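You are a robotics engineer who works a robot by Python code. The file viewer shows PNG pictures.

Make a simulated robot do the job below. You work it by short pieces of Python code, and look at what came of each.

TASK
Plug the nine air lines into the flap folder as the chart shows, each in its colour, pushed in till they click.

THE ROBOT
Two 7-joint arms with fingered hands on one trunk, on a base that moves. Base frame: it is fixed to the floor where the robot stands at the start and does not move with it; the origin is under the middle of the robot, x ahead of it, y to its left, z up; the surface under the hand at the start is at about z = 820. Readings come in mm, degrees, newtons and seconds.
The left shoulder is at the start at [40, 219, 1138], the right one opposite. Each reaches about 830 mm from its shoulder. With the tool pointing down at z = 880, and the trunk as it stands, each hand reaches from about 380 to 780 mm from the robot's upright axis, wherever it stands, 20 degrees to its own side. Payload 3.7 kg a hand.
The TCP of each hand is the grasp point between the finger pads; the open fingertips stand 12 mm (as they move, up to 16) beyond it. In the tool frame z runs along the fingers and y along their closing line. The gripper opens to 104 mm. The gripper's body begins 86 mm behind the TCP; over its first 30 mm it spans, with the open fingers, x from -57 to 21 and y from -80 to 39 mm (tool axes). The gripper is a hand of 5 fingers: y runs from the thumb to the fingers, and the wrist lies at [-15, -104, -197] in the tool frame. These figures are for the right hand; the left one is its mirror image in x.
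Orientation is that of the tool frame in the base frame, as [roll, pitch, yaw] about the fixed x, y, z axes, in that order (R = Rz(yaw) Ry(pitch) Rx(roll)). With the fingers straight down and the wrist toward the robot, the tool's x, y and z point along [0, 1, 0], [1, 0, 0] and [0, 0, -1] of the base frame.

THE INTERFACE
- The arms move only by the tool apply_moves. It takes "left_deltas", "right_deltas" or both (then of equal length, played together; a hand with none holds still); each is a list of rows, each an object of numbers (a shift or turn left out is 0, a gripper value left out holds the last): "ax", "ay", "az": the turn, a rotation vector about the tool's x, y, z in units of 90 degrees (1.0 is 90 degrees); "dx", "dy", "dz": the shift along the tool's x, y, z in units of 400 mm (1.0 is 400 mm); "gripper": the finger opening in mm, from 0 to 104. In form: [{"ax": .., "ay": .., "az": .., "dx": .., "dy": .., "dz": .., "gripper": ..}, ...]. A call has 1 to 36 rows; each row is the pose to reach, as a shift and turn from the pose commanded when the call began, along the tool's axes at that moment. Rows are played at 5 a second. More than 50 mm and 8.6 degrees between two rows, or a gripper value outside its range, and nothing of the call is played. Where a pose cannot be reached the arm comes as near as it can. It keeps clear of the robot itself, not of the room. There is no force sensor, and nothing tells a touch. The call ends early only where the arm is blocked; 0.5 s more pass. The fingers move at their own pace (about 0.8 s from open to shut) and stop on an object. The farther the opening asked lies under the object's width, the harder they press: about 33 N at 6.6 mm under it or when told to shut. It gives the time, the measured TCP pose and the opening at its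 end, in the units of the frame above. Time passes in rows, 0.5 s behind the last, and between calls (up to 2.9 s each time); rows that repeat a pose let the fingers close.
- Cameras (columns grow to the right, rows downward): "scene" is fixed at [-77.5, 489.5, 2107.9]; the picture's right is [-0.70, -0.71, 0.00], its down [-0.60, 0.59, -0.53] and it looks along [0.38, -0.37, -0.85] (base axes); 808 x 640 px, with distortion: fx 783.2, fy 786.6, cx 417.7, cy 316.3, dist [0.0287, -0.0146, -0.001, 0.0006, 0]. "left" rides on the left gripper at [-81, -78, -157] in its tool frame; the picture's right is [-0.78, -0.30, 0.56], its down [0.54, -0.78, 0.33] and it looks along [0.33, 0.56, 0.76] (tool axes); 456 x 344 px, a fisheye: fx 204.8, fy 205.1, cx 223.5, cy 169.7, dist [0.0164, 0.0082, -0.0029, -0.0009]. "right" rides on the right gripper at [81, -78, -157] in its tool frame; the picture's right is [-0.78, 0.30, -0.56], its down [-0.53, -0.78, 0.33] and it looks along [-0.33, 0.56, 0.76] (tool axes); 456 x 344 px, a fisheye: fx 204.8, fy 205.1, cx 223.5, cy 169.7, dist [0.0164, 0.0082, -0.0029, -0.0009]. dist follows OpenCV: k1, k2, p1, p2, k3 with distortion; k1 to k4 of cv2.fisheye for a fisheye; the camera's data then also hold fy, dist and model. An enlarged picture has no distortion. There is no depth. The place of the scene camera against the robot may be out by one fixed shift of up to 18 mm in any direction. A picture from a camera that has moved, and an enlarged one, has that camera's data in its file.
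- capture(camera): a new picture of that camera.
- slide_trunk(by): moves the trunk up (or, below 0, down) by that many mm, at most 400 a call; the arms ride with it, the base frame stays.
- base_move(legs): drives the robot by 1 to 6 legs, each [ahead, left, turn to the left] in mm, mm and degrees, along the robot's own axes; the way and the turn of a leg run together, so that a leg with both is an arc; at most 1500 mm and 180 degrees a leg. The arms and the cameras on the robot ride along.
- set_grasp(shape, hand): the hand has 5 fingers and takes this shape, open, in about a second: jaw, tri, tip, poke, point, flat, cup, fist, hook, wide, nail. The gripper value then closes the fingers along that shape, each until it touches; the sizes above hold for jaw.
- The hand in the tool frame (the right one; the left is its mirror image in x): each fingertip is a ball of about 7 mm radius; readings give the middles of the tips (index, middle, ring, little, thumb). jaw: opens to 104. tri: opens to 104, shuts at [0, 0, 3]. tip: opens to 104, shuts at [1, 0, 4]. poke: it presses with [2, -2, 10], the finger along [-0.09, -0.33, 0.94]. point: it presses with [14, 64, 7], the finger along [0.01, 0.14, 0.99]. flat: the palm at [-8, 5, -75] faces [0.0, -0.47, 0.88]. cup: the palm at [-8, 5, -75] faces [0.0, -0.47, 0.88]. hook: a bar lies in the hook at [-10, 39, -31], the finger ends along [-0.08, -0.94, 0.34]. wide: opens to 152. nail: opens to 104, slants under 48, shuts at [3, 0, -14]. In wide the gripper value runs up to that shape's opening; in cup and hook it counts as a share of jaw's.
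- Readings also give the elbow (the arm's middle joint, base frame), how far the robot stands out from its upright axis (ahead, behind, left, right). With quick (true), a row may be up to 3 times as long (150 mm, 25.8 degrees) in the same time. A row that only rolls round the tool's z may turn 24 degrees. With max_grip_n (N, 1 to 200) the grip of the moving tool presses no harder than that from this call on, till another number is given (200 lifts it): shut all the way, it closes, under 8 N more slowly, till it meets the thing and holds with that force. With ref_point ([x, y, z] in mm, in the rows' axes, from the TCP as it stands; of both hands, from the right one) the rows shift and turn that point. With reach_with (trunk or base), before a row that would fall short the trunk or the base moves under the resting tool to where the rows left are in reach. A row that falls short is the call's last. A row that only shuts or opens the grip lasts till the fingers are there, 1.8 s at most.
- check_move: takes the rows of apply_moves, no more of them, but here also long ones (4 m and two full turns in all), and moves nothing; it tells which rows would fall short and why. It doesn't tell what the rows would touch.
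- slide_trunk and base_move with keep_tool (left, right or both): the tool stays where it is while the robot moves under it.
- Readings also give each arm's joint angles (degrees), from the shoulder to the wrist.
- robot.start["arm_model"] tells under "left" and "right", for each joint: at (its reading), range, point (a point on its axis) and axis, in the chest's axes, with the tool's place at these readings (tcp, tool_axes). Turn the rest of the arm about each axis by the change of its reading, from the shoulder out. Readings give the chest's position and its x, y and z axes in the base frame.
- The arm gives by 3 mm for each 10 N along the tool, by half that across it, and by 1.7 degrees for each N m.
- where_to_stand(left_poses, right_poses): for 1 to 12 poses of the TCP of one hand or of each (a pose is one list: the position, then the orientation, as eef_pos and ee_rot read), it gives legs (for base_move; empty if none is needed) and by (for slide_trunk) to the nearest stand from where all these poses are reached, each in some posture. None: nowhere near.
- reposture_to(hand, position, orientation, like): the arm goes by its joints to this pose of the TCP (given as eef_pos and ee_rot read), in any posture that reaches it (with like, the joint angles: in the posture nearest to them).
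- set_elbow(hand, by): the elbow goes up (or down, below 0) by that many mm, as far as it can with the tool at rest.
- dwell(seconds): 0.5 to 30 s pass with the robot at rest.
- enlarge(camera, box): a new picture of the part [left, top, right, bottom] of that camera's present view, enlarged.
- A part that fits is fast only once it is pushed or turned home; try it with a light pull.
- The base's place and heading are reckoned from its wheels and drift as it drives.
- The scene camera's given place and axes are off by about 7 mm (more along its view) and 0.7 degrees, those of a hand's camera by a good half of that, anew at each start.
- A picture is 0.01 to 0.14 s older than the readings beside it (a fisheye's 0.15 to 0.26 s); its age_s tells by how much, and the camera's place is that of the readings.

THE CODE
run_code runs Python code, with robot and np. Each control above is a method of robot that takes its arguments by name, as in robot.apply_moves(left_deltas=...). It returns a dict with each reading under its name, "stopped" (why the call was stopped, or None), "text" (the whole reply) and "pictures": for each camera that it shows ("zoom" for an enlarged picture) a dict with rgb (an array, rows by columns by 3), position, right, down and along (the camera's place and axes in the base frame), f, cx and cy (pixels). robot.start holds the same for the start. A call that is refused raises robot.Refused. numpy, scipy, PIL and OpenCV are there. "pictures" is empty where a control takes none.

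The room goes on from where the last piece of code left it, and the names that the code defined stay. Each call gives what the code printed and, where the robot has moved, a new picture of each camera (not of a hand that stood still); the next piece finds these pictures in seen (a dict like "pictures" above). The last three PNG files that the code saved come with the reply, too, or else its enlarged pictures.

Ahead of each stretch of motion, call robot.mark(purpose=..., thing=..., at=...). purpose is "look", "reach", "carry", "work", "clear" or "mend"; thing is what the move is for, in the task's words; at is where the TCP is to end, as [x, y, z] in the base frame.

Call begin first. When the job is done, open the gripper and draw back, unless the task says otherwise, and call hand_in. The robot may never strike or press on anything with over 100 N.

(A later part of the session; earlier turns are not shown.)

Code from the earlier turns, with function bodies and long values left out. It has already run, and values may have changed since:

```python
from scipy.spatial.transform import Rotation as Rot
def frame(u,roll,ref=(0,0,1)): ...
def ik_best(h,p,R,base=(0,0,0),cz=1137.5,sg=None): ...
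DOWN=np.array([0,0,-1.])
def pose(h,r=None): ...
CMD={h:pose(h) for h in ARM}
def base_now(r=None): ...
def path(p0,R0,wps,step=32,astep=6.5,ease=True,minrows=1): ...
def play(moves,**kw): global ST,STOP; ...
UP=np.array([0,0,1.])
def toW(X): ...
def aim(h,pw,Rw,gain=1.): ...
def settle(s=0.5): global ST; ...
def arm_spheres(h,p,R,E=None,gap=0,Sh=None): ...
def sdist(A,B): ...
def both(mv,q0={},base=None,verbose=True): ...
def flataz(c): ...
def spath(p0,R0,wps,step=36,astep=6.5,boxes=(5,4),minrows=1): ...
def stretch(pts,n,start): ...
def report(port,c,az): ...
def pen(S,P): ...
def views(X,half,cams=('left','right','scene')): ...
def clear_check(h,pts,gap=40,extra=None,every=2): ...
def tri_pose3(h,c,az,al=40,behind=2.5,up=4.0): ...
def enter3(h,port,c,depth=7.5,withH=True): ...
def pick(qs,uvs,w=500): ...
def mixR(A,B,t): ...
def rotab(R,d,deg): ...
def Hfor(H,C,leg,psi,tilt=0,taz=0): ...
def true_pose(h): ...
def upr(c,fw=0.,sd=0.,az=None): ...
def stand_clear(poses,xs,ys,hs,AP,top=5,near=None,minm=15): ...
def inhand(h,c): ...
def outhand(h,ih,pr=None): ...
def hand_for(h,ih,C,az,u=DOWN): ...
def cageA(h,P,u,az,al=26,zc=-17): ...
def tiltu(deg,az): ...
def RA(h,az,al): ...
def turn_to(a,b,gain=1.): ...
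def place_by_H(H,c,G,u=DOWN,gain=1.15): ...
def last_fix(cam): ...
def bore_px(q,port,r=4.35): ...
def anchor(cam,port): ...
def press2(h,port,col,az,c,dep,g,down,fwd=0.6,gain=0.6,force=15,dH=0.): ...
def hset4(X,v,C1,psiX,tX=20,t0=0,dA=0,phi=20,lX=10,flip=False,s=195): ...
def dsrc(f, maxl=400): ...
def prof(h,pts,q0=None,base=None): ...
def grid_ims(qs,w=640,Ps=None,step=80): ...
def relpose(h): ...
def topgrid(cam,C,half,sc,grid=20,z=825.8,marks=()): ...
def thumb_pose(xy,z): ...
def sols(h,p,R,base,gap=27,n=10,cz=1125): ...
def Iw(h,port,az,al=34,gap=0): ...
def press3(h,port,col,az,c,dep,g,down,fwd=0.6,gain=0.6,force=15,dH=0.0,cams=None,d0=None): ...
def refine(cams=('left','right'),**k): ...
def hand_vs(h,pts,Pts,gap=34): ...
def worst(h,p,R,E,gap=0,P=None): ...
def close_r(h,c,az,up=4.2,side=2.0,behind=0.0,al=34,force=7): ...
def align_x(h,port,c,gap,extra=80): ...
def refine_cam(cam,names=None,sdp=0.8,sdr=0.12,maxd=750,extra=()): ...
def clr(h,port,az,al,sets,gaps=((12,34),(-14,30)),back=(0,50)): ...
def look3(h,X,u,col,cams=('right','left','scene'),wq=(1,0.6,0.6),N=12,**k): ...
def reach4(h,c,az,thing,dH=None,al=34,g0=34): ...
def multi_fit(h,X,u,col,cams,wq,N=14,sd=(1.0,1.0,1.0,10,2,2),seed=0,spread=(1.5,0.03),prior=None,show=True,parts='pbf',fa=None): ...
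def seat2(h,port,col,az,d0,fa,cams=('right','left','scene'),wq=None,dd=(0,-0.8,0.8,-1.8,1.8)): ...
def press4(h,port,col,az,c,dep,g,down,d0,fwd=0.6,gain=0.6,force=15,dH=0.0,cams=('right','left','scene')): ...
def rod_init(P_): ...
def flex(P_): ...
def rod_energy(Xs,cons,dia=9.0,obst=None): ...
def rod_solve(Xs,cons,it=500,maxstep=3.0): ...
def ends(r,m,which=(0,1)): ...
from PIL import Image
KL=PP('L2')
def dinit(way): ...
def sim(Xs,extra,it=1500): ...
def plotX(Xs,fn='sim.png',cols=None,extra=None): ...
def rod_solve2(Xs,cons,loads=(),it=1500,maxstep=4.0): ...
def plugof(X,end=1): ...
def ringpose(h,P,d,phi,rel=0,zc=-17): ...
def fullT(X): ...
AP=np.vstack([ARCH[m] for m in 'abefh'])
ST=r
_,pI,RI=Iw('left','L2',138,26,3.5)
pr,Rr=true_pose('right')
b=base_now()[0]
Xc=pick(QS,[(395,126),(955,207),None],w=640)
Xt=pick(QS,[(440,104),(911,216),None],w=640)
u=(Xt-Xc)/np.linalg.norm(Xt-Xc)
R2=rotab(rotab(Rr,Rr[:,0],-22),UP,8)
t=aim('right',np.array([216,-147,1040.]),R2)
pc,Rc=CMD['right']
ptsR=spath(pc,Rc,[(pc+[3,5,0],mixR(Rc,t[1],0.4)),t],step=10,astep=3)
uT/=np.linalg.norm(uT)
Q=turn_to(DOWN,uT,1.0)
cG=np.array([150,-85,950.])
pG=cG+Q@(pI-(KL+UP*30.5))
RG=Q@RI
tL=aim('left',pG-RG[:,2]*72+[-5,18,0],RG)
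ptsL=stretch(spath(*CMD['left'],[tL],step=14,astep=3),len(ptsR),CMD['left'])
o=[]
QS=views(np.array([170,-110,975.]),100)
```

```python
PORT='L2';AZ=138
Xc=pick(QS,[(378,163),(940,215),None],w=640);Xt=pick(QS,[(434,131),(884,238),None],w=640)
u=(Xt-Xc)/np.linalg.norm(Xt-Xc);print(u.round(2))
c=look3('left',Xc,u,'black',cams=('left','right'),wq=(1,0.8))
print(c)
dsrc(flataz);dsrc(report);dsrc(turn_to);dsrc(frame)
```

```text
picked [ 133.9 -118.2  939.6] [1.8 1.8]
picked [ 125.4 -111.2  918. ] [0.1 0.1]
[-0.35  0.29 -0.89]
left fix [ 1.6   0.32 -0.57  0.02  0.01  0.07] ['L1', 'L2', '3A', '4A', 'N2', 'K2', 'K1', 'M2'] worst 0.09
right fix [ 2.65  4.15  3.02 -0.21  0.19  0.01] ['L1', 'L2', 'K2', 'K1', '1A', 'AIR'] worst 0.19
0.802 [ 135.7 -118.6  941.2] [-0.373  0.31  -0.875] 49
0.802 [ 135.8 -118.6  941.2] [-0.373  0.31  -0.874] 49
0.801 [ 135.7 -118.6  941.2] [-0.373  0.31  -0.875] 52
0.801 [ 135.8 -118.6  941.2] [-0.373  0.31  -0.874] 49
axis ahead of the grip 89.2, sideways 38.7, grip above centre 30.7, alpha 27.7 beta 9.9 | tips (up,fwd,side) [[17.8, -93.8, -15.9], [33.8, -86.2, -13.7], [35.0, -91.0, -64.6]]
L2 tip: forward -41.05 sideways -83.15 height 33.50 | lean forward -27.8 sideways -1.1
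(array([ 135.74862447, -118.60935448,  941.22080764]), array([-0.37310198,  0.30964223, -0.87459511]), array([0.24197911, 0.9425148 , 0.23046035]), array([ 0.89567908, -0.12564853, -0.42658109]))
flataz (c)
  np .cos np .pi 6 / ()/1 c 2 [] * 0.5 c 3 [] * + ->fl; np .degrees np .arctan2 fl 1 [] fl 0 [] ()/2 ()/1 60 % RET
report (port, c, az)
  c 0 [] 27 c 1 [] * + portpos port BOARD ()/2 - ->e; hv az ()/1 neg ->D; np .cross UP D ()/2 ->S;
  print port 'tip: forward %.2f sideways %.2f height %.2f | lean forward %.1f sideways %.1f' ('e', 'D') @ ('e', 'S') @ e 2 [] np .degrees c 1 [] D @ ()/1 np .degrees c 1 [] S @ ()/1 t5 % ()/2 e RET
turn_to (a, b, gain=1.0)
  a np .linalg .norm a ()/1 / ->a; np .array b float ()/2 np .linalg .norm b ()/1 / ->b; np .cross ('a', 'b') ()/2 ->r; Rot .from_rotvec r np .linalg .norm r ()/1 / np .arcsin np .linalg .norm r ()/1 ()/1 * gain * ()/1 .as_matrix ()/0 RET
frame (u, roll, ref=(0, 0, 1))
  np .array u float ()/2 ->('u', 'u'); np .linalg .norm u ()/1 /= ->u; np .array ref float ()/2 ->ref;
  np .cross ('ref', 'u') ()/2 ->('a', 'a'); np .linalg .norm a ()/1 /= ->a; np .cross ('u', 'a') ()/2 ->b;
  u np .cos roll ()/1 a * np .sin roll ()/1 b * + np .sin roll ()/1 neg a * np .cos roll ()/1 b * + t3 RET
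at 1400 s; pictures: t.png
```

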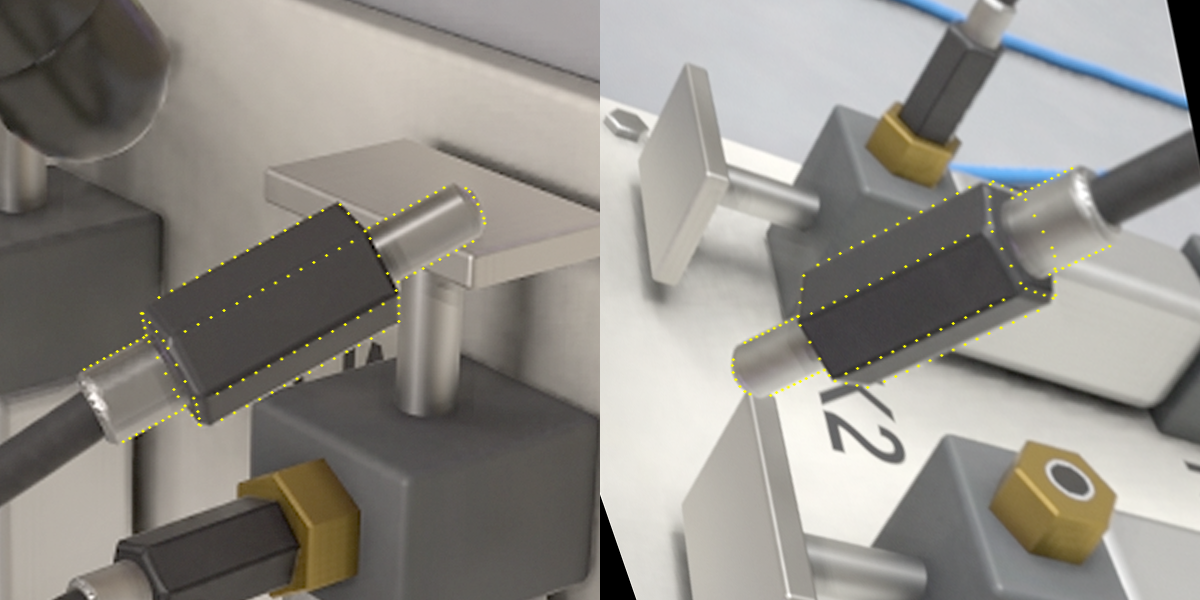

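```python
AL=24
pw,Rw=tri_pose3('left',c,138,AL,0,3.9)
S=arm_spheres('left',pw,Rw,None,30)
print(Rw.round(2),ik_best('left',pw,Rw,base_now()[0],sg=-1)[0],(S[:,2]-S[:,3]).min(),sdist(S,arm_spheres('right',*true_pose('right'),None,0))[0])
cn=reach4('left',c,138,'black plug for L2',al=AL,g0=36)
c=look3('left',cn[0],cn[1],'black',cams=('left','right'),wq=(1,0.8),fa=49,N=8)
```

```text
[[ 0.6  -0.67  0.44]
 [-0.52 -0.74 -0.42]
 [ 0.6   0.02 -0.8 ]] 33.64709435797067 936.7814115788319 49.74231986309415
t 1402.7 stopped None
left [ 125.5 -113.1  944.9] err [-2.1  0.3 -3. ] [ 0.4  0.2 -0.2] gap 26.4 tips [-8.5, 19.9, 3.7] [0.9, -21.1, 3.3] q [50, 59, -42, 112, 115, -75, -101] elbow [-96.9, 213.0, 1025.8] cz 1128.3
left fix [ 0.22 -0.19 -1.67  0.08  0.04 -0.04] ['L1', 'L2', 'M2', 'M1', '4B'] worst 0.08
right fix [ 2.48  3.97  3.37 -0.21  0.22  0.02] ['L1', 'L2', 'K1', '1A', 'AIR'] worst 0.17
0.87 [ 135.9 -118.8  941.1] [-0.363  0.282 -0.888] 48
0.859 [ 135.9 -118.8  941.2] [-0.365  0.285 -0.886] 50
0.858 [ 135.9 -118.9  941.1] [-0.362  0.278 -0.89 ] 48
0.858 [ 135.9 -118.9  941.1] [-0.362  0.278 -0.89 ] 48
axis ahead of the grip 0.5, sideways -1.3, grip above centre 2.0, alpha 26.0 beta 0.8 | tips (up,fwd,side) [[-6.2, -4.9, 21.4], [10.3, 2.9, 22.9], [3.0, -1.2, -19.5]]
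L2 tip: forward -40.09 sideways -83.59 height 33.05 | lean forward -26.3 sideways -1.9
at 1404 s; pictures: scene, left, t.png
```

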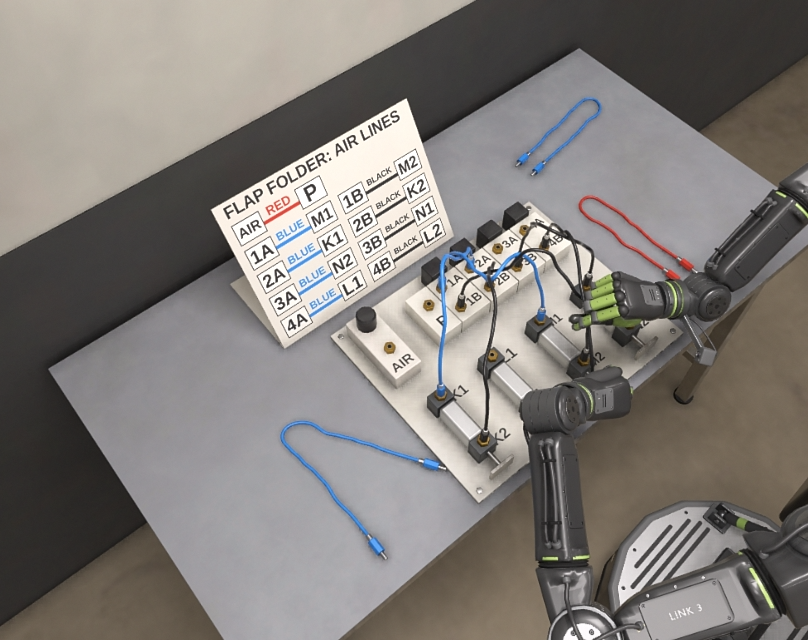

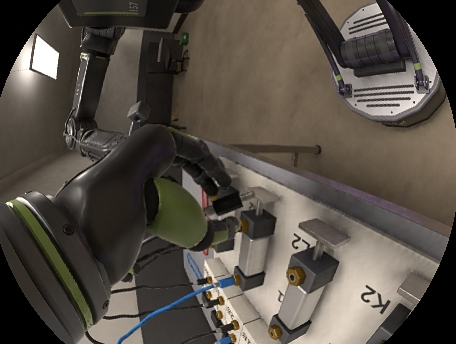

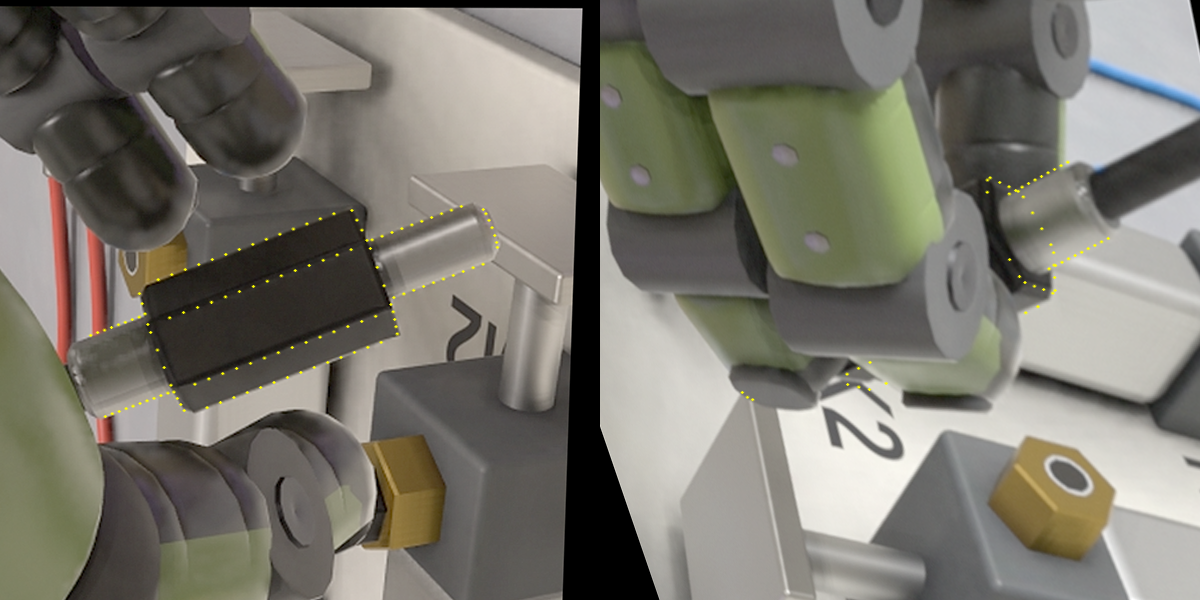

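```python
close_r('left',c,138,up=3.3,side=1.5,behind=-0.4,al=AL,force=8)
print(ST['left_finger_gap'])
c=look3('left',c[0],c[1],'black',cams=('left','right'),wq=(1,0.6),fa=49,N=8)
```

```text
last shift [ 0.9 -1.1  0.7]
t 1404.8 stopped None
left [ 126.  -114.4  945.7] err [-2.6  0.1 -2.9] [ 0.4  0.2 -0.2] gap 8.4 tips [-8.9, 10.7, 3.7] [0.6, -14.1, 3.8] q [50, 59, -42, 112, 115, -75, -101] elbow [-98.7, 212.2, 1026.2] cz 1128.3
8.4
left fix [ 0.34 -0.58 -1.36  0.09 -0.03  0.02] ['L1', 'L2', 'M2', 'M1', 'N1', '3B', '4B'] worst 0.06
right fix [ 2.61  3.92  3.36 -0.22  0.22  0.01] ['L1', 'L2', 'K1', '1A', 'AIR'] worst 0.12
0.793 [ 134.8 -119.1  942. ] [-0.32   0.227 -0.92 ] 44
0.79 [ 135.  -119.7  941.5] [-0.337  0.272 -0.901] 47
0.789 [ 135.  -119.7  941.5] [-0.338  0.273 -0.901] 47
0.788 [ 135.  -119.9  941.4] [-0.339  0.278 -0.899] 47
axis ahead of the grip -0.9, sideways -0.8, grip above centre 2.1, alpha 30.4 beta 1.5 | tips (up,fwd,side) [[-6.0, -4.3, 11.6], [9.3, 4.9, 12.0], [2.8, 0.1, -12.2]]
L2 tip: forward -38.87 sideways -84.84 height 33.08 | lean forward -22.3 sideways -2.6
at 1405 s; pictures: scene, left, t.png
```

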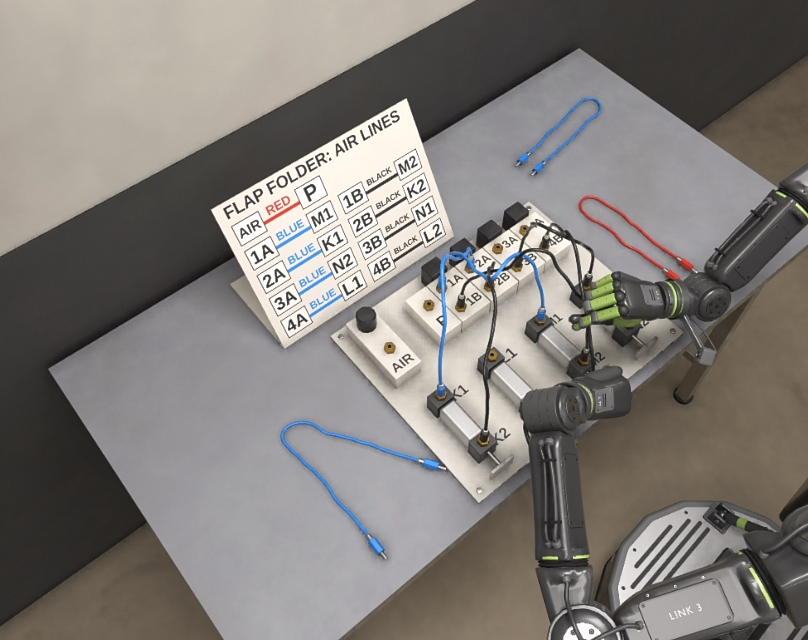

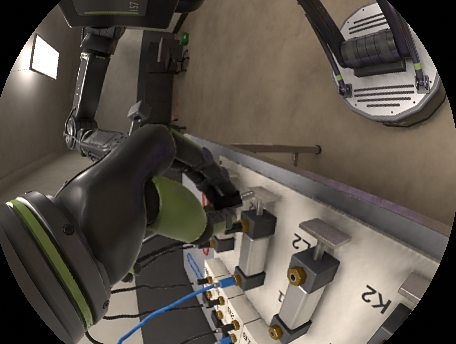

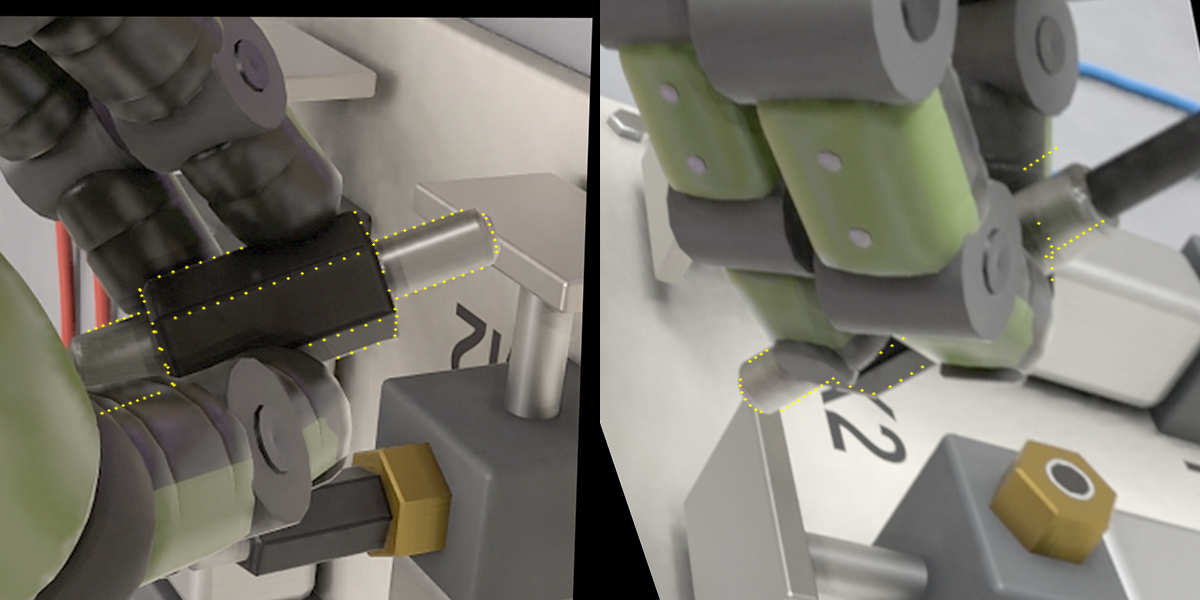

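```python
u=np.array([-0.337,0.268,-0.903]);u/=np.linalg.norm(u)
c=(np.array([135.0,-119.6,941.6]),u)+tuple(c[2:])
pt,Rt=true_pose('left')
def carry_to(h,c,Cn,gain=1.0,f=1.0):
    pt,Rt=true_pose(h);Q=turn_to(c[1],DOWN,gain*f)
    return aim(h,Cn+Q@(pt-c[0]),Q@Rt)
Cn=KL+UP*(27+7)
w1=carry_to('left',c,c[0]*0.25+Cn*0.75+UP*10,1.08,0.75);w2=carry_to('left',c,Cn,1.08)
ptsL=spath(*CMD['left'],[w1,w2],step=12,astep=3.5,boxes=(4,3))
pr,Rr=true_pose('right')
tR=aim('right',pr+[14,34,-9],Rr)
ptsR=stretch(spath(*CMD['right'],[tR],step=6,boxes=(4,3)),len(ptsL),CMD['right'])
q=both({'right':ptsR,'left':ptsL});clear_check('right',ptsR,0);clear_check('left',ptsL,10)
robot.mark(purpose='carry',thing='black plug into L2',at=w2[0].tolist())
play({'right':(ptsR,None),'left':(ptsL,None)})
settle(0.5)
c=look3('left',Cn,DOWN,'black',cams=('left','right'),wq=(1,0.6),N=14,spread=(1.5,0.08))
```

```text
right 14 rows; min margin 24 end 28 jump 3 q [97, 15, -119, 102, 128, 47, -44] elbow [  55. -557. 1159.]
left 14 rows; min margin 23 end 23 jump 6 q [38, 61, -40, 95, 133, -63, -149] elbow [-127.  223. 1010.]
  arms gap 50 at row 0 spheres [17, 8] end 60
right (tube, chart/knob, lowest): [(-23, 365, 978), (-21, 361, 977), (-18, 355, 975), (-13, 348, 973), (-10, 341, 971), (-8, 338, 970), (-8, 336, 970)]
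left (tube, chart/knob, lowest): [(-87, 387, 938), (-84, 375, 938), (-79, 356, 936), (-65, 337, 932), (-47, 319, 920), (-36, 308, 901), (-33, 306, 896)]
t 1408.3 stopped None
right [ 224.2 -109.1 1029.6] err [3.4 2.  0.6] [-0.2 -0.1 -0.1] gap 0.0 tips [4.5, -5.7, -0.9] [-6.3, 6.7, -1.2] q [102, 13, -124, 101, 129, 50, -40] elbow [52.0, -547.2, 1176.9] cz 1126.2
left [203.3 -71.7 923.9] err [-0.9 -1.3  0.2] [ 0.1  0.2 -0.3] gap 8.8 tips [-9.5, 9.8, 4.4] [1.1, -12.7, 2.7] q [34, 57, -31, 95, 127, -67, -144] elbow [-129.3, 211.3, 988.7] cz 1126.2
left fix [-0.02  0.89 -1.4  -0.05  0.03  0.07] ['K2', 'L2', 'L1', 'M2', 'M1', '2B', 'N2'] worst 0.22
right fix [ 1.91  2.67  1.97 -0.1   0.04  0.05] ['L1', 'L2', '1B', 'AIR'] worst 0.12
0.8 [214.3 -77.3 920.7] [ 0.17   0.014 -0.985] 40
0.798 [214.2 -77.3 920.7] [ 0.17   0.014 -0.985] 39
0.798 [214.3 -77.3 920.7] [ 0.171  0.014 -0.985] 39
0.798 [214.3 -77.3 920.7] [ 0.171  0.013 -0.985] 39
axis ahead of the grip 0.0, sideways -0.2, grip above centre 2.0, alpha 32.3 beta -7.0 | tips (up,fwd,side) [[-5.2, -5.2, 11.2], [11.1, 5.1, 11.4], [1.8, -1.0, -12.3]]
L2 tip: forward 5.90 sideways 3.99 height 9.95 | lean forward 6.7 sideways 7.1
at 1409 s; pictures: scene, right, left, t.png
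```

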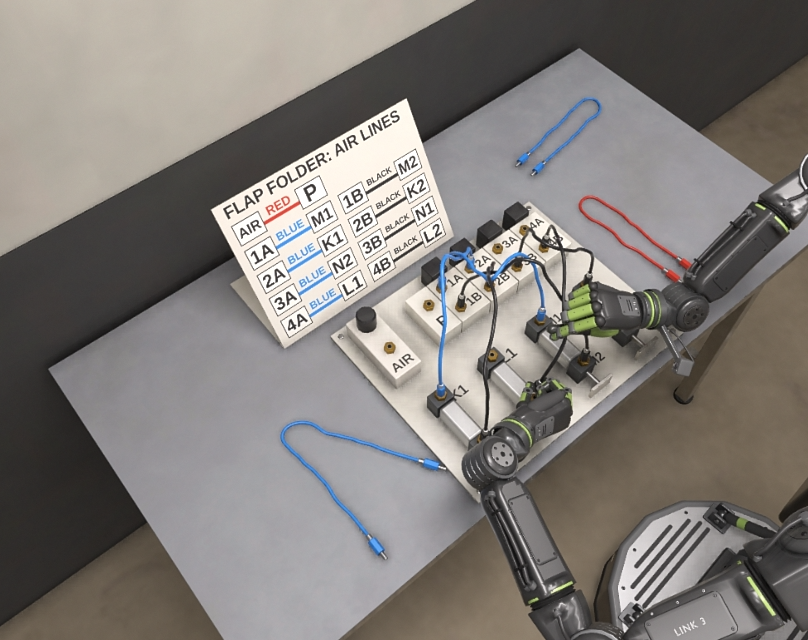

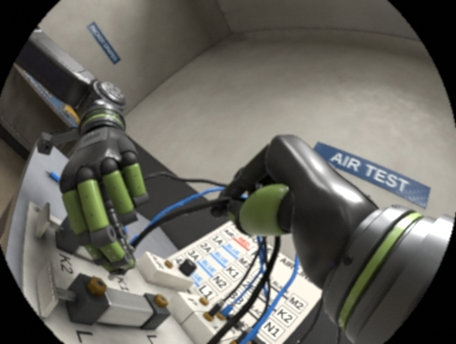

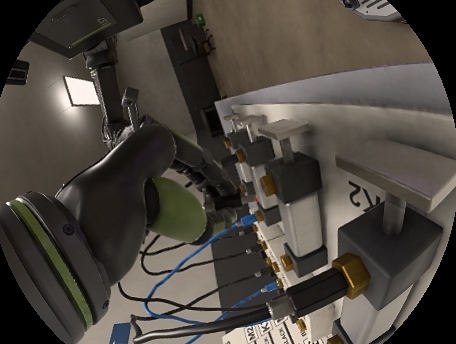

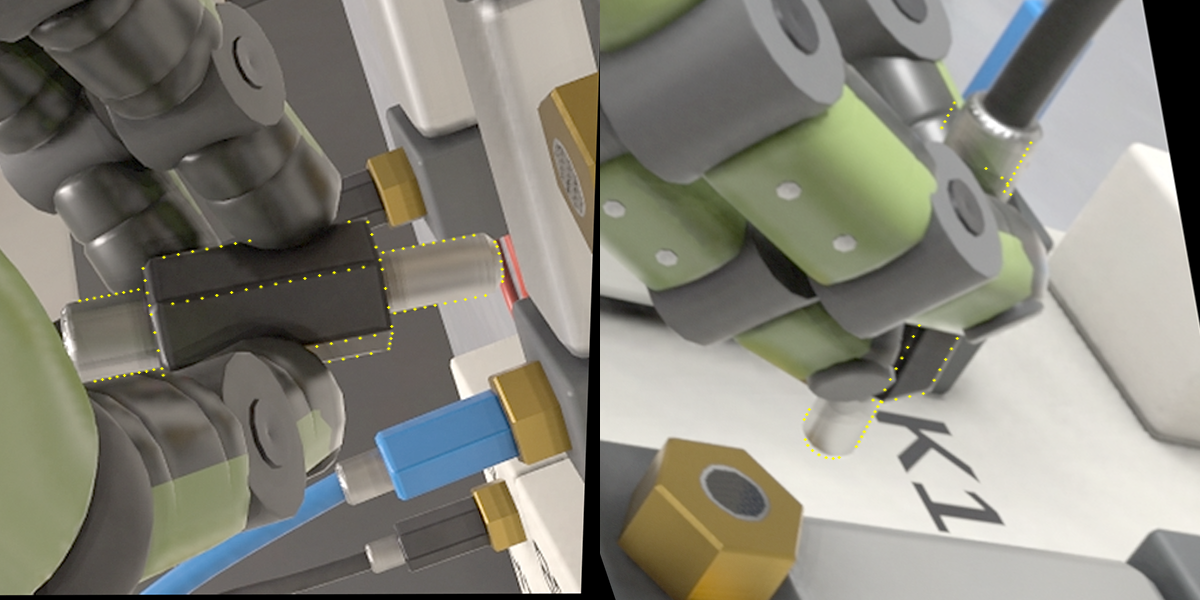

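```python
cn=align_x('left','L2',c,3.5,extra=40)
c=look3('left',cn[0],cn[1],'black',cams=('left','right'),wq=(1,0.7),N=10,fa=40)
S=arm_spheres('left',*true_pose('left'),None,10);print(S[24:27].round(0))
```

```text
t 1410.1 stopped None
left [202.1 -70.7 917.9] err [-0.3 -1.8 -0.3] [ 0.4 -0.1 -0.5] gap 6.6 tips [-9.5, 9.8, 4.4] [-0.1, -11.6, 3.7] q [38, 56, -33, 91, 128, -72, -136] elbow [-113.4, 204.0, 985.1] cz 1123.6
right [ 230.2 -107.8 1024.9] err [1.1 1.2 1.6] [-0.2 -0.3 -0.3] gap 0.0 tips [4.5, -5.7, -0.9] [-6.3, 6.7, -1.2] q [99, 14, -121, 100, 128, 47, -41] elbow [56.0, -551.1, 1158.1] cz 1123.6
left fix [ 2.43 -0.09 -0.22 -0.05  0.13  0.01] ['L2', 'L1', 'M2', 'M1', '2B', 'N2', '3B'] worst 0.31
right fix [2.72 3.31 2.64 0.05 0.06 0.18] ['L1', 'L2', '1B', '1A'] worst 0.16
0.887 [214.4 -76.7 912.5] [ 0.071  0.172 -0.983] 31
0.887 [214.4 -76.7 912.5] [ 0.071  0.172 -0.982] 31
0.878 [214.5 -76.7 912.5] [ 0.068  0.173 -0.983] 37
0.872 [214.6 -76.7 912.5] [ 0.061  0.176 -0.983] 33
axis ahead of the grip 2.3, sideways -0.6, grip above centre 3.7, alpha 28.4 beta -16.6 | tips (up,fwd,side) [[-0.0, -6.4, 12.9], [14.5, 1.0, 8.5], [-0.2, -3.9, -8.7]]
L2 tip: forward 0.81 sideways 5.90 height 1.90 | lean forward -3.5 sideways 10.0
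[[132. 103. 924.  22.]
 [124. 122. 922.  19.]
 [145.  96. 952.  18.]]
at 1414 s; pictures: scene, right, left, t.png
```

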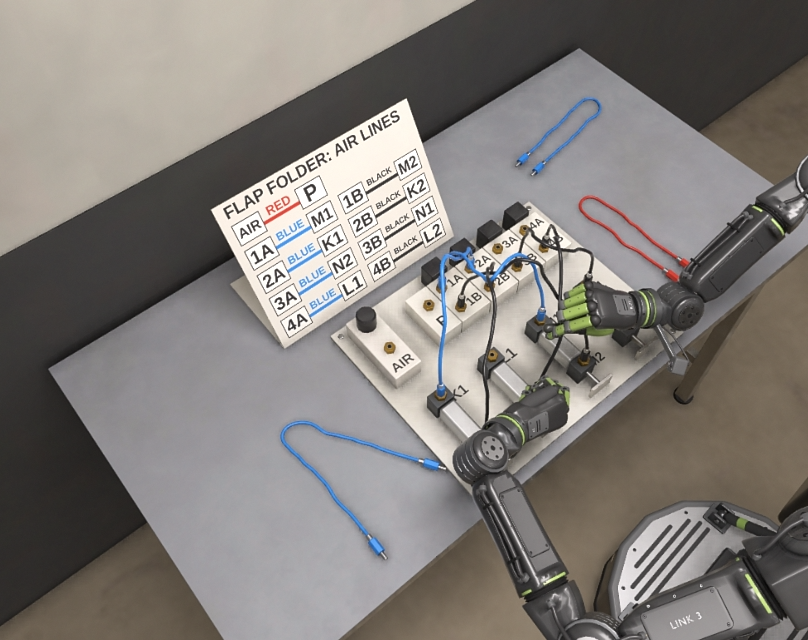

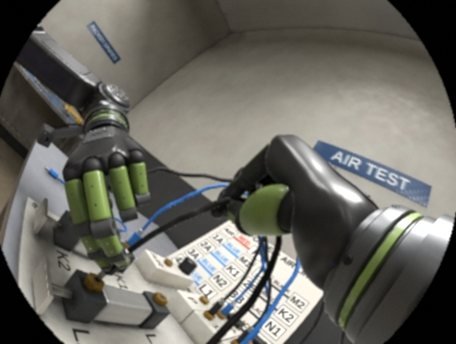

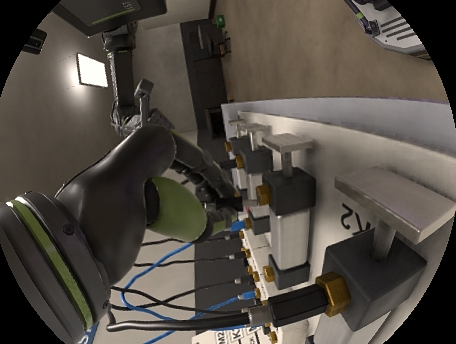

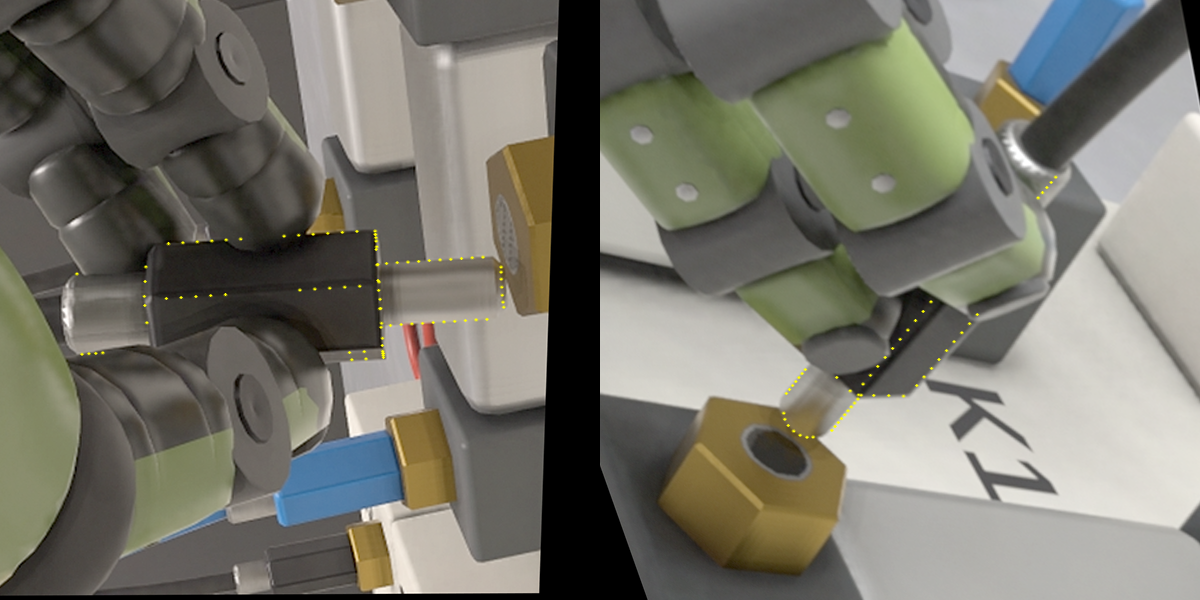

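```python
c=look3('left',c[0],c[1],'black',cams=('left','right'),wq=(1,0.7),N=12,spread=(1.5,0.05))
```

```text
left fix [ 2.46  0.1  -0.46 -0.07  0.12 -0.01] ['K2', 'L1', 'M2', 'M1', '2B', 'N2'] worst 0.13
right fix [2.88 3.37 2.66 0.05 0.09 0.18] ['L1', 'L2', '1B', '1A'] worst 0.19
0.897 [214.5 -76.8 912.4] [ 0.071  0.173 -0.982] 31
0.896 [214.5 -76.8 912.4] [ 0.071  0.174 -0.982] 31
0.896 [214.5 -76.8 912.4] [ 0.07   0.174 -0.982] 31
0.896 [214.5 -76.8 912.4] [ 0.07   0.174 -0.982] 31
axis ahead of the grip 2.5, sideways -0.5, grip above centre 3.6, alpha 28.3 beta -16.7 | tips (up,fwd,side) [[-0.1, -6.6, 12.8], [14.5, 0.8, 8.4], [-0.3, -4.1, -8.8]]
L2 tip: forward 0.84 sideways 5.91 height 1.79 | lean forward -3.6 sideways 10.1
at 1414 s; pictures: t.png
```

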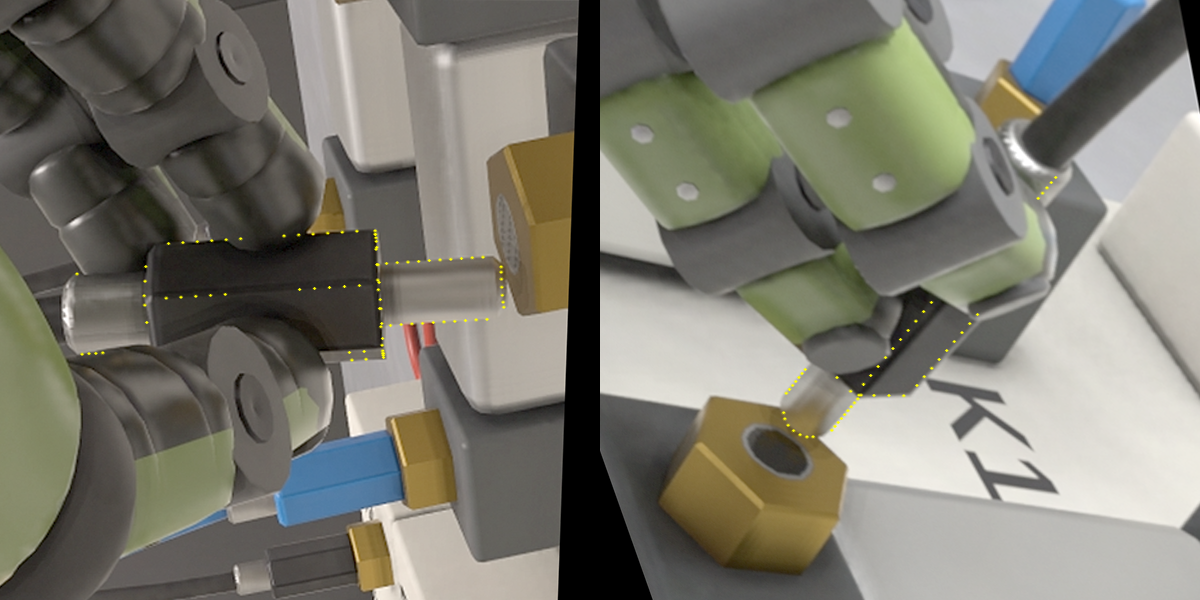

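```python
cn=align_x('left','L2',c,2.8,extra=50)
c=look3('left',cn[0],cn[1],'black',cams=('left','right'),wq=(1,0.7),N=12,spread=(1.5,0.05))
```

```text
t 1415.7 stopped None
left [200.2 -68.6 917.6] err [ 0.  -1.5 -1.8] [ 0.4  0.3 -0.1] gap 8.0 tips [-8.3, 8.5, 4.0] [-0.7, -12.5, 3.5] q [34, 54, -31, 86, 137, -74, -140] elbow [-119.9, 200.7, 977.3] cz 1125.9
right [ 234.   -93.8 1027.1] err [2.2 1.7 2. ] [-0.1 -0.2 -0.2] gap 0.0 tips [4.5, -5.7, -0.9] [-6.3, 6.7, -1.2] q [96, 13, -117, 97, 128, 45, -44] elbow [57.4, -544.9, 1149.0] cz 1125.9
left fix [ 0.81  0.21 -2.11 -0.04  0.09  0.07] ['K2', 'L2', 'L1', 'N1'] worst 0.12
right fix [ 2.98  3.74  3.39  0.1   0.09 -0.03] ['L1', 'L2', '1B'] worst 0.06
0.879 [211.4 -75.7 913.2] [-0.011  0.01  -1.   ] 36
0.878 [211.4 -75.6 913.2] [-0.01   0.009 -1.   ] 36
0.877 [211.4 -75.6 913.2] [-0.011  0.008 -1.   ] 36
0.877 [211.4 -75.6 913.2] [-0.012  0.008 -1.   ] 36
axis ahead of the grip 2.6, sideways -0.4, grip above centre 4.3, alpha 27.9 beta -17.0 | tips (up,fwd,side) [[-0.5, -6.9, 11.1], [15.3, 1.3, 10.1], [0.0, -3.8, -11.0]]
L2 tip: forward -0.89 sideways -0.08 height 2.06 | lean forward -0.9 sideways -0.0
at 1416 s; pictures: scene, right, left, t.png
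```

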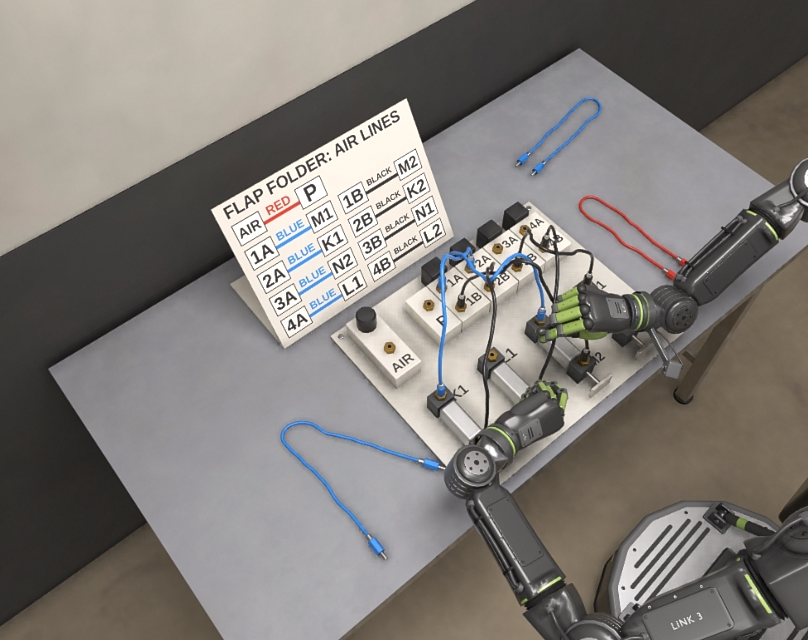

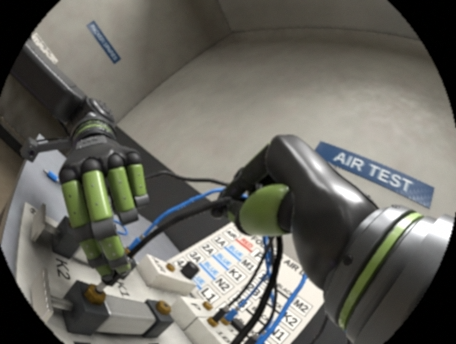

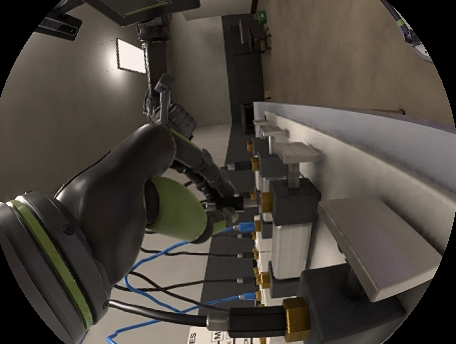

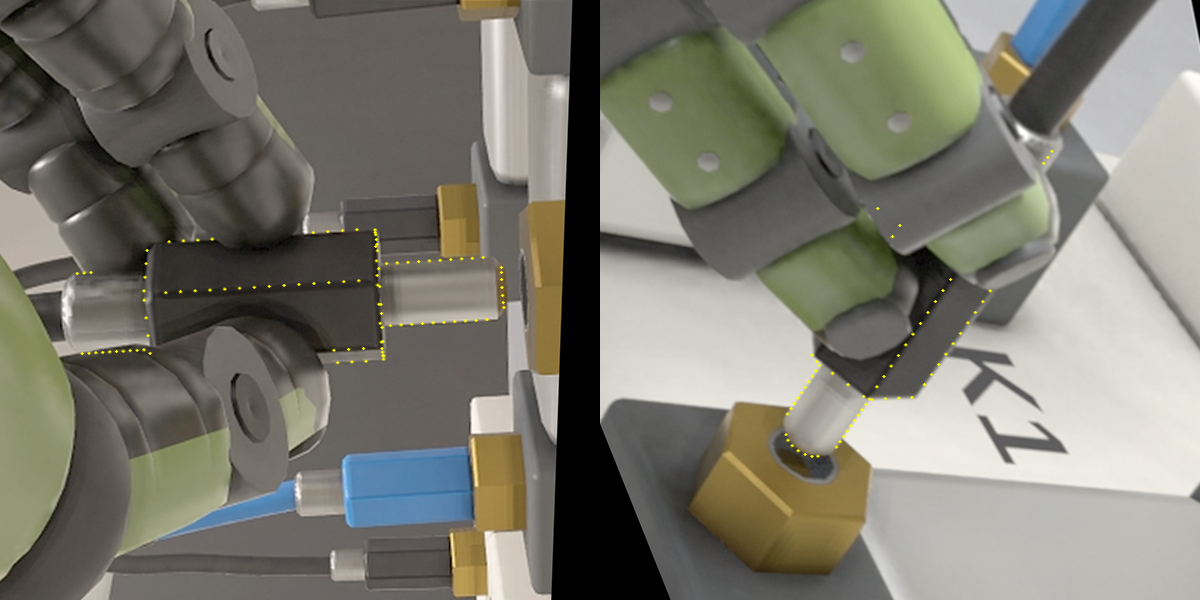

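```python
S=arm_spheres('left',*true_pose('left'),None,10);print(S[24:27].round(0))
BE=pose('left')[0]-CMD['left'][0]
enter3('left','L2',c,depth=6)
settle(0.5)
c,dep,g=seat2('left','L2','black',138,6,36,cams=('left','right'))
```

```text
[[128. 104. 900.  22.]
 [119. 122. 896.  19.]
 [143. 102. 928.  18.]]
t 1417.7 stopped None
left [200.5 -67.1 911. ] err [-0.   0.3 -0.4] [ 0.3  0.2 -0.1] gap 8.3 tips [-8.3, 8.5, 4.0] [0.5, -12.0, 3.3] q [34, 53, -31, 85, 137, -74, -141] elbow [-119.2, 198.1, 973.6] cz 1126.0
right [ 234.4  -95.  1018.5] err [2.3 0.8 1.4] [-0.1 -0.2 -0.2] gap 0.0 tips [4.5, -5.7, -0.9] [-6.3, 6.7, -1.2] q [94, 13, -117, 97, 126, 45, -43] elbow [59.9, -541.3, 1142.8] cz 1126.0
left no ports; last fix kept
right fix [ 1.98  2.97  2.36 -0.02  0.07 -0.04] ['L1', 'L2', '1B', '1A', 'AIR'] worst 0.26
L2 depth 6.2 lean fwd -0.5 side -0.5 flat 38 score 0.85 | grip fwd -2.7 side -0.6 up 24.4 alt [(0.85, np.float64(6.2)), (0.85, np.float64(6.2)), (0.85, np.float64(6.2)), (0.85, np.float64(6.2)), (0.85, np.float64(6.2))]
lag [-0.1  1.8  1.4]
axis ahead of the grip 2.8, sideways -0.6, grip above centre 3.6, alpha 28.1 beta -16.6 | tips (up,fwd,side) [[-1.0, -8.0, 9.3], [14.4, 1.2, 10.4], [0.6, -3.6, -10.7]]
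at 1418 s; pictures: scene, right, left, t.png
```

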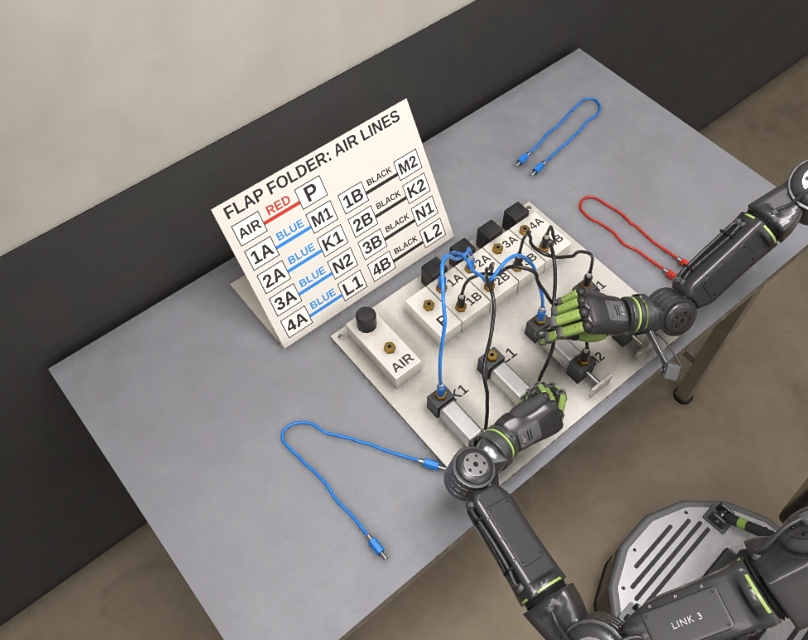

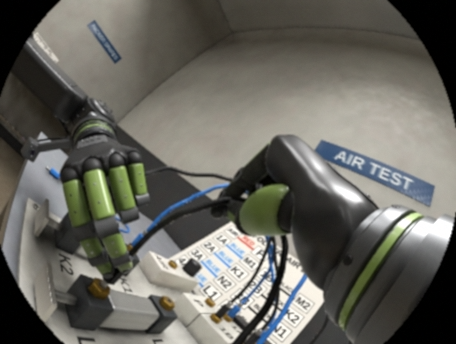

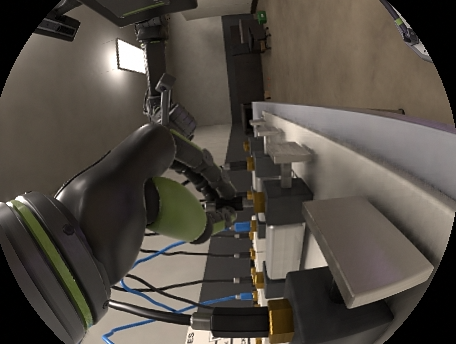

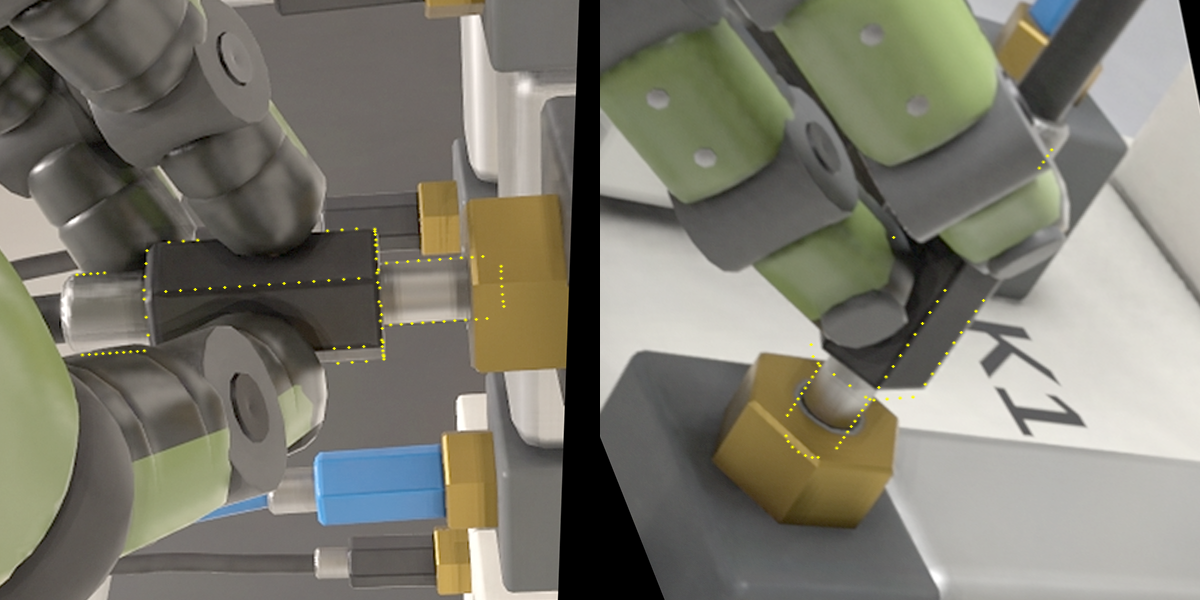

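```python
c,dep,g=press4('left','L2','black',138,c,dep,g,down=6.5,d0=8.8,fwd=0.9,force=10,dH=6,cams=('left','right'))
```

```text
nudge [-0.2 -0.   0. ] down 6.5
t 1419.5 stopped None
left [199.7 -68.7 906.4] err [-1.3 -0.7  1.5] [0.2 0.1 0. ] gap 8.3 tips [-8.0, 6.8, 2.8] [0.5, -12.0, 3.3] q [33, 53, -31, 84, 136, -74, -142] elbow [-116.7, 195.0, 971.3] cz 1126.1
right [ 232.1  -94.7 1011.8] err [-0.   1.1  0.7] [-0.1 -0.2 -0.2] gap 0.0 tips [2.3, -3.3, 0.7] [-5.7, 6.2, -1.4] q [94, 13, -117, 96, 126, 45, -43] elbow [58.9, -544.5, 1138.5] cz 1126.1
left no ports; last fix kept
right fix [1.4  3.93 2.19 0.04 0.1  0.13] ['L1', 'L2', '1B', '1A'] worst 0.1
L2 depth 11.8 lean fwd 0.2 side 1.2 flat 36 score 0.87 | grip fwd -3.1 side -0.8 up 18.6 alt [(0.87, np.float64(11.8)), (0.87, np.float64(11.8)), (0.87, np.float64(11.8)), (0.87, np.float64(11.8)), (0.87, np.float64(11.8))]
lag [-1.2  0.9  3.4]
axis ahead of the grip 3.0, sideways -0.3, grip above centre 3.3, alpha 28.6 beta -18.3 | tips (up,fwd,side) [[-0.9, -8.3, 9.2], [14.5, 1.0, 9.8], [0.1, -3.8, -10.9]]
at 1420 s; pictures: scene, right, left, t.png
```

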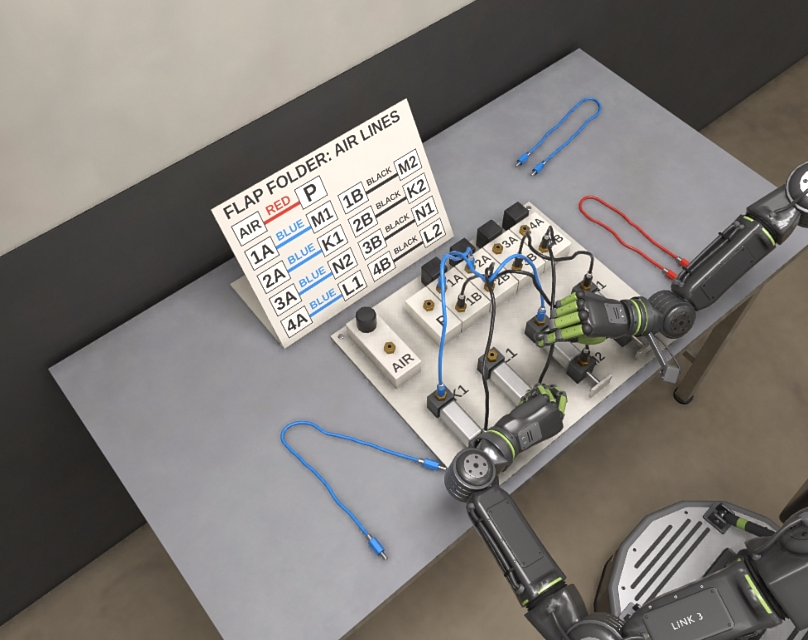

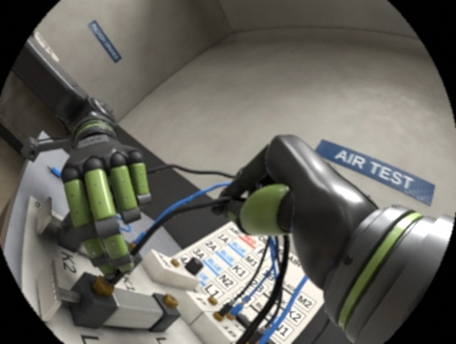

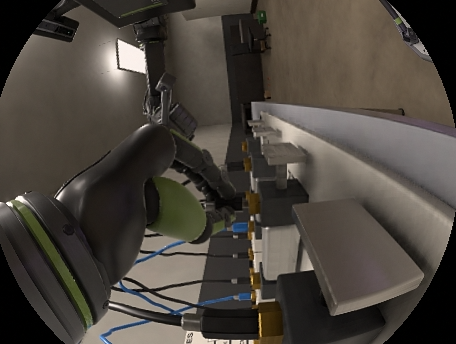

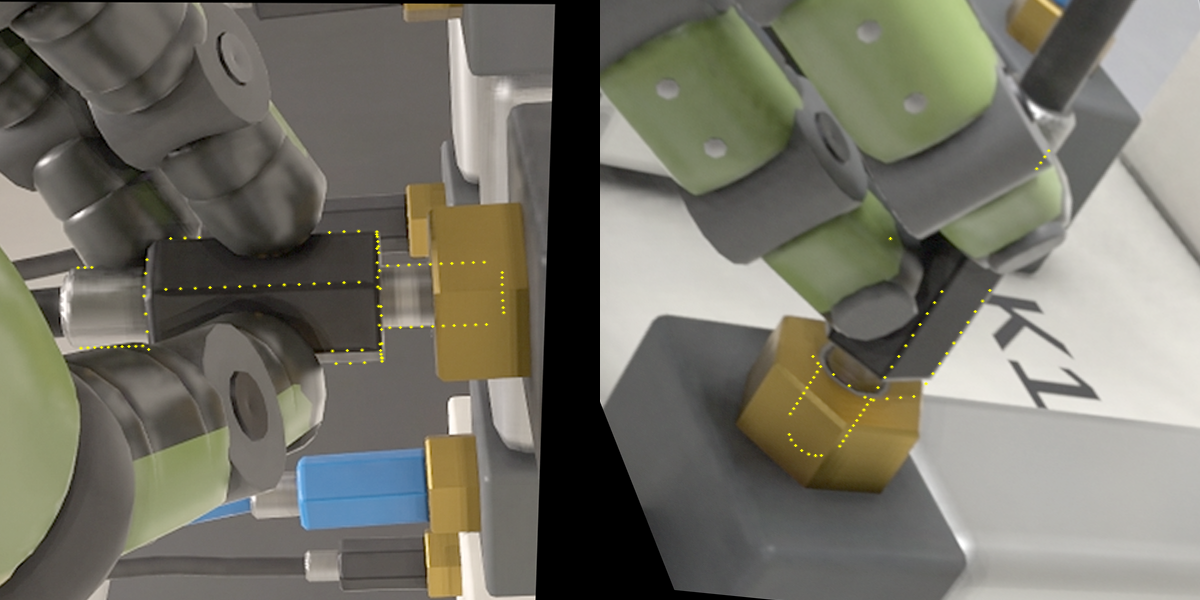

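```python
pw,Rw=tri_pose3('left',(c[0],DOWN),130,28,0,4.0)
pw=pw+Rw[:,1]*1.2
t=aim('left',pw,Rw)
pc,Rc=CMD['left']
t=(t[0]+np.array([0,0,2.0]),t[1])   # the arm's give goes when the grip opens
S=arm_spheres('left',pw,Rw,None,24);print(round(-pen(S,AP).max()),S[24:27].round(0),np.degrees(Rot.from_matrix(t[1]@Rc.T).magnitude()),t[0]-pc)
pts=[(pc+UP*2,Rc)]+path(pc+UP*2,Rc,[t],step=4,astep=4)
pr_,Rr_=CMD['right']
robot.mark(purpose='mend',thing='black plug in L2: set the fingers square',at=t[0].tolist())
play({'left':(pts,[24]+[26]*(len(pts)-1)),'right':([(pr_-UP*4,Rr_)],None)})
settle(0.6)
c,dep,g=seat2('left','L2','black',130,8.4,36,cams=('left','right'),dd=(0,-1,1,-2.2,2.2,3.5))
```

```text
23 [[154. 111. 907.  22.]
 [148. 131. 904.  19.]
 [162. 102. 936.  18.]] 18.559618016979673 [ 1.54908013 -2.47270368  2.62481513]
t 1421.9 stopped None
left [202.4 -71.6 907.7] err [-0.1 -1.1  0.2] [ 0.2  0.3 -0.1] gap 25.5 tips [-8.2, 19.7, 3.6] [0.5, -20.8, 4.1] q [38, 53, -33, 87, 126, -78, -148] elbow [-107.1, 194.7, 980.2] cz 1126.7
right [ 232.9  -95.6 1008.1] err [0.8 0.2 1. ] [-0.2  0.  -0. ] gap 0.0 tips [2.3, -3.3, 0.7] [-5.7, 6.2, -1.4] q [93, 13, -117, 96, 126, 45, -43] elbow [57.3, -542.2, 1135.7] cz 1126.7
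left fix [ 0.82  0.37 -0.72 -0.06  0.07 -0.1 ] ['K2', 'L2', 'M2', 'M1', '4B'] worst 0.11
right fix [2.27 3.67 3.32 0.07 0.   0.05] ['L1', '1B', '1A'] worst 0.08
L2 depth 9.3 lean fwd 2.7 side 1.3 flat 32 score 0.86 | grip fwd 1.4 side -1.8 up 22.2 alt [(0.86, np.float64(9.3)), (0.86, np.float64(9.3)), (0.86, np.float64(9.3)), (0.86, np.float64(9.3)), (0.86, np.float64(9.3))]
lag [-0.1  0.5  1.9]
axis ahead of the grip -2.8, sideways -1.1, grip above centre 4.4, alpha 30.9 beta -1.4 | tips (up,fwd,side) [[-3.0, -1.7, 21.7], [12.6, 6.9, 20.8], [4.0, 2.7, -19.4]]
at 1433 s; pictures: scene, right, left, t.png
```

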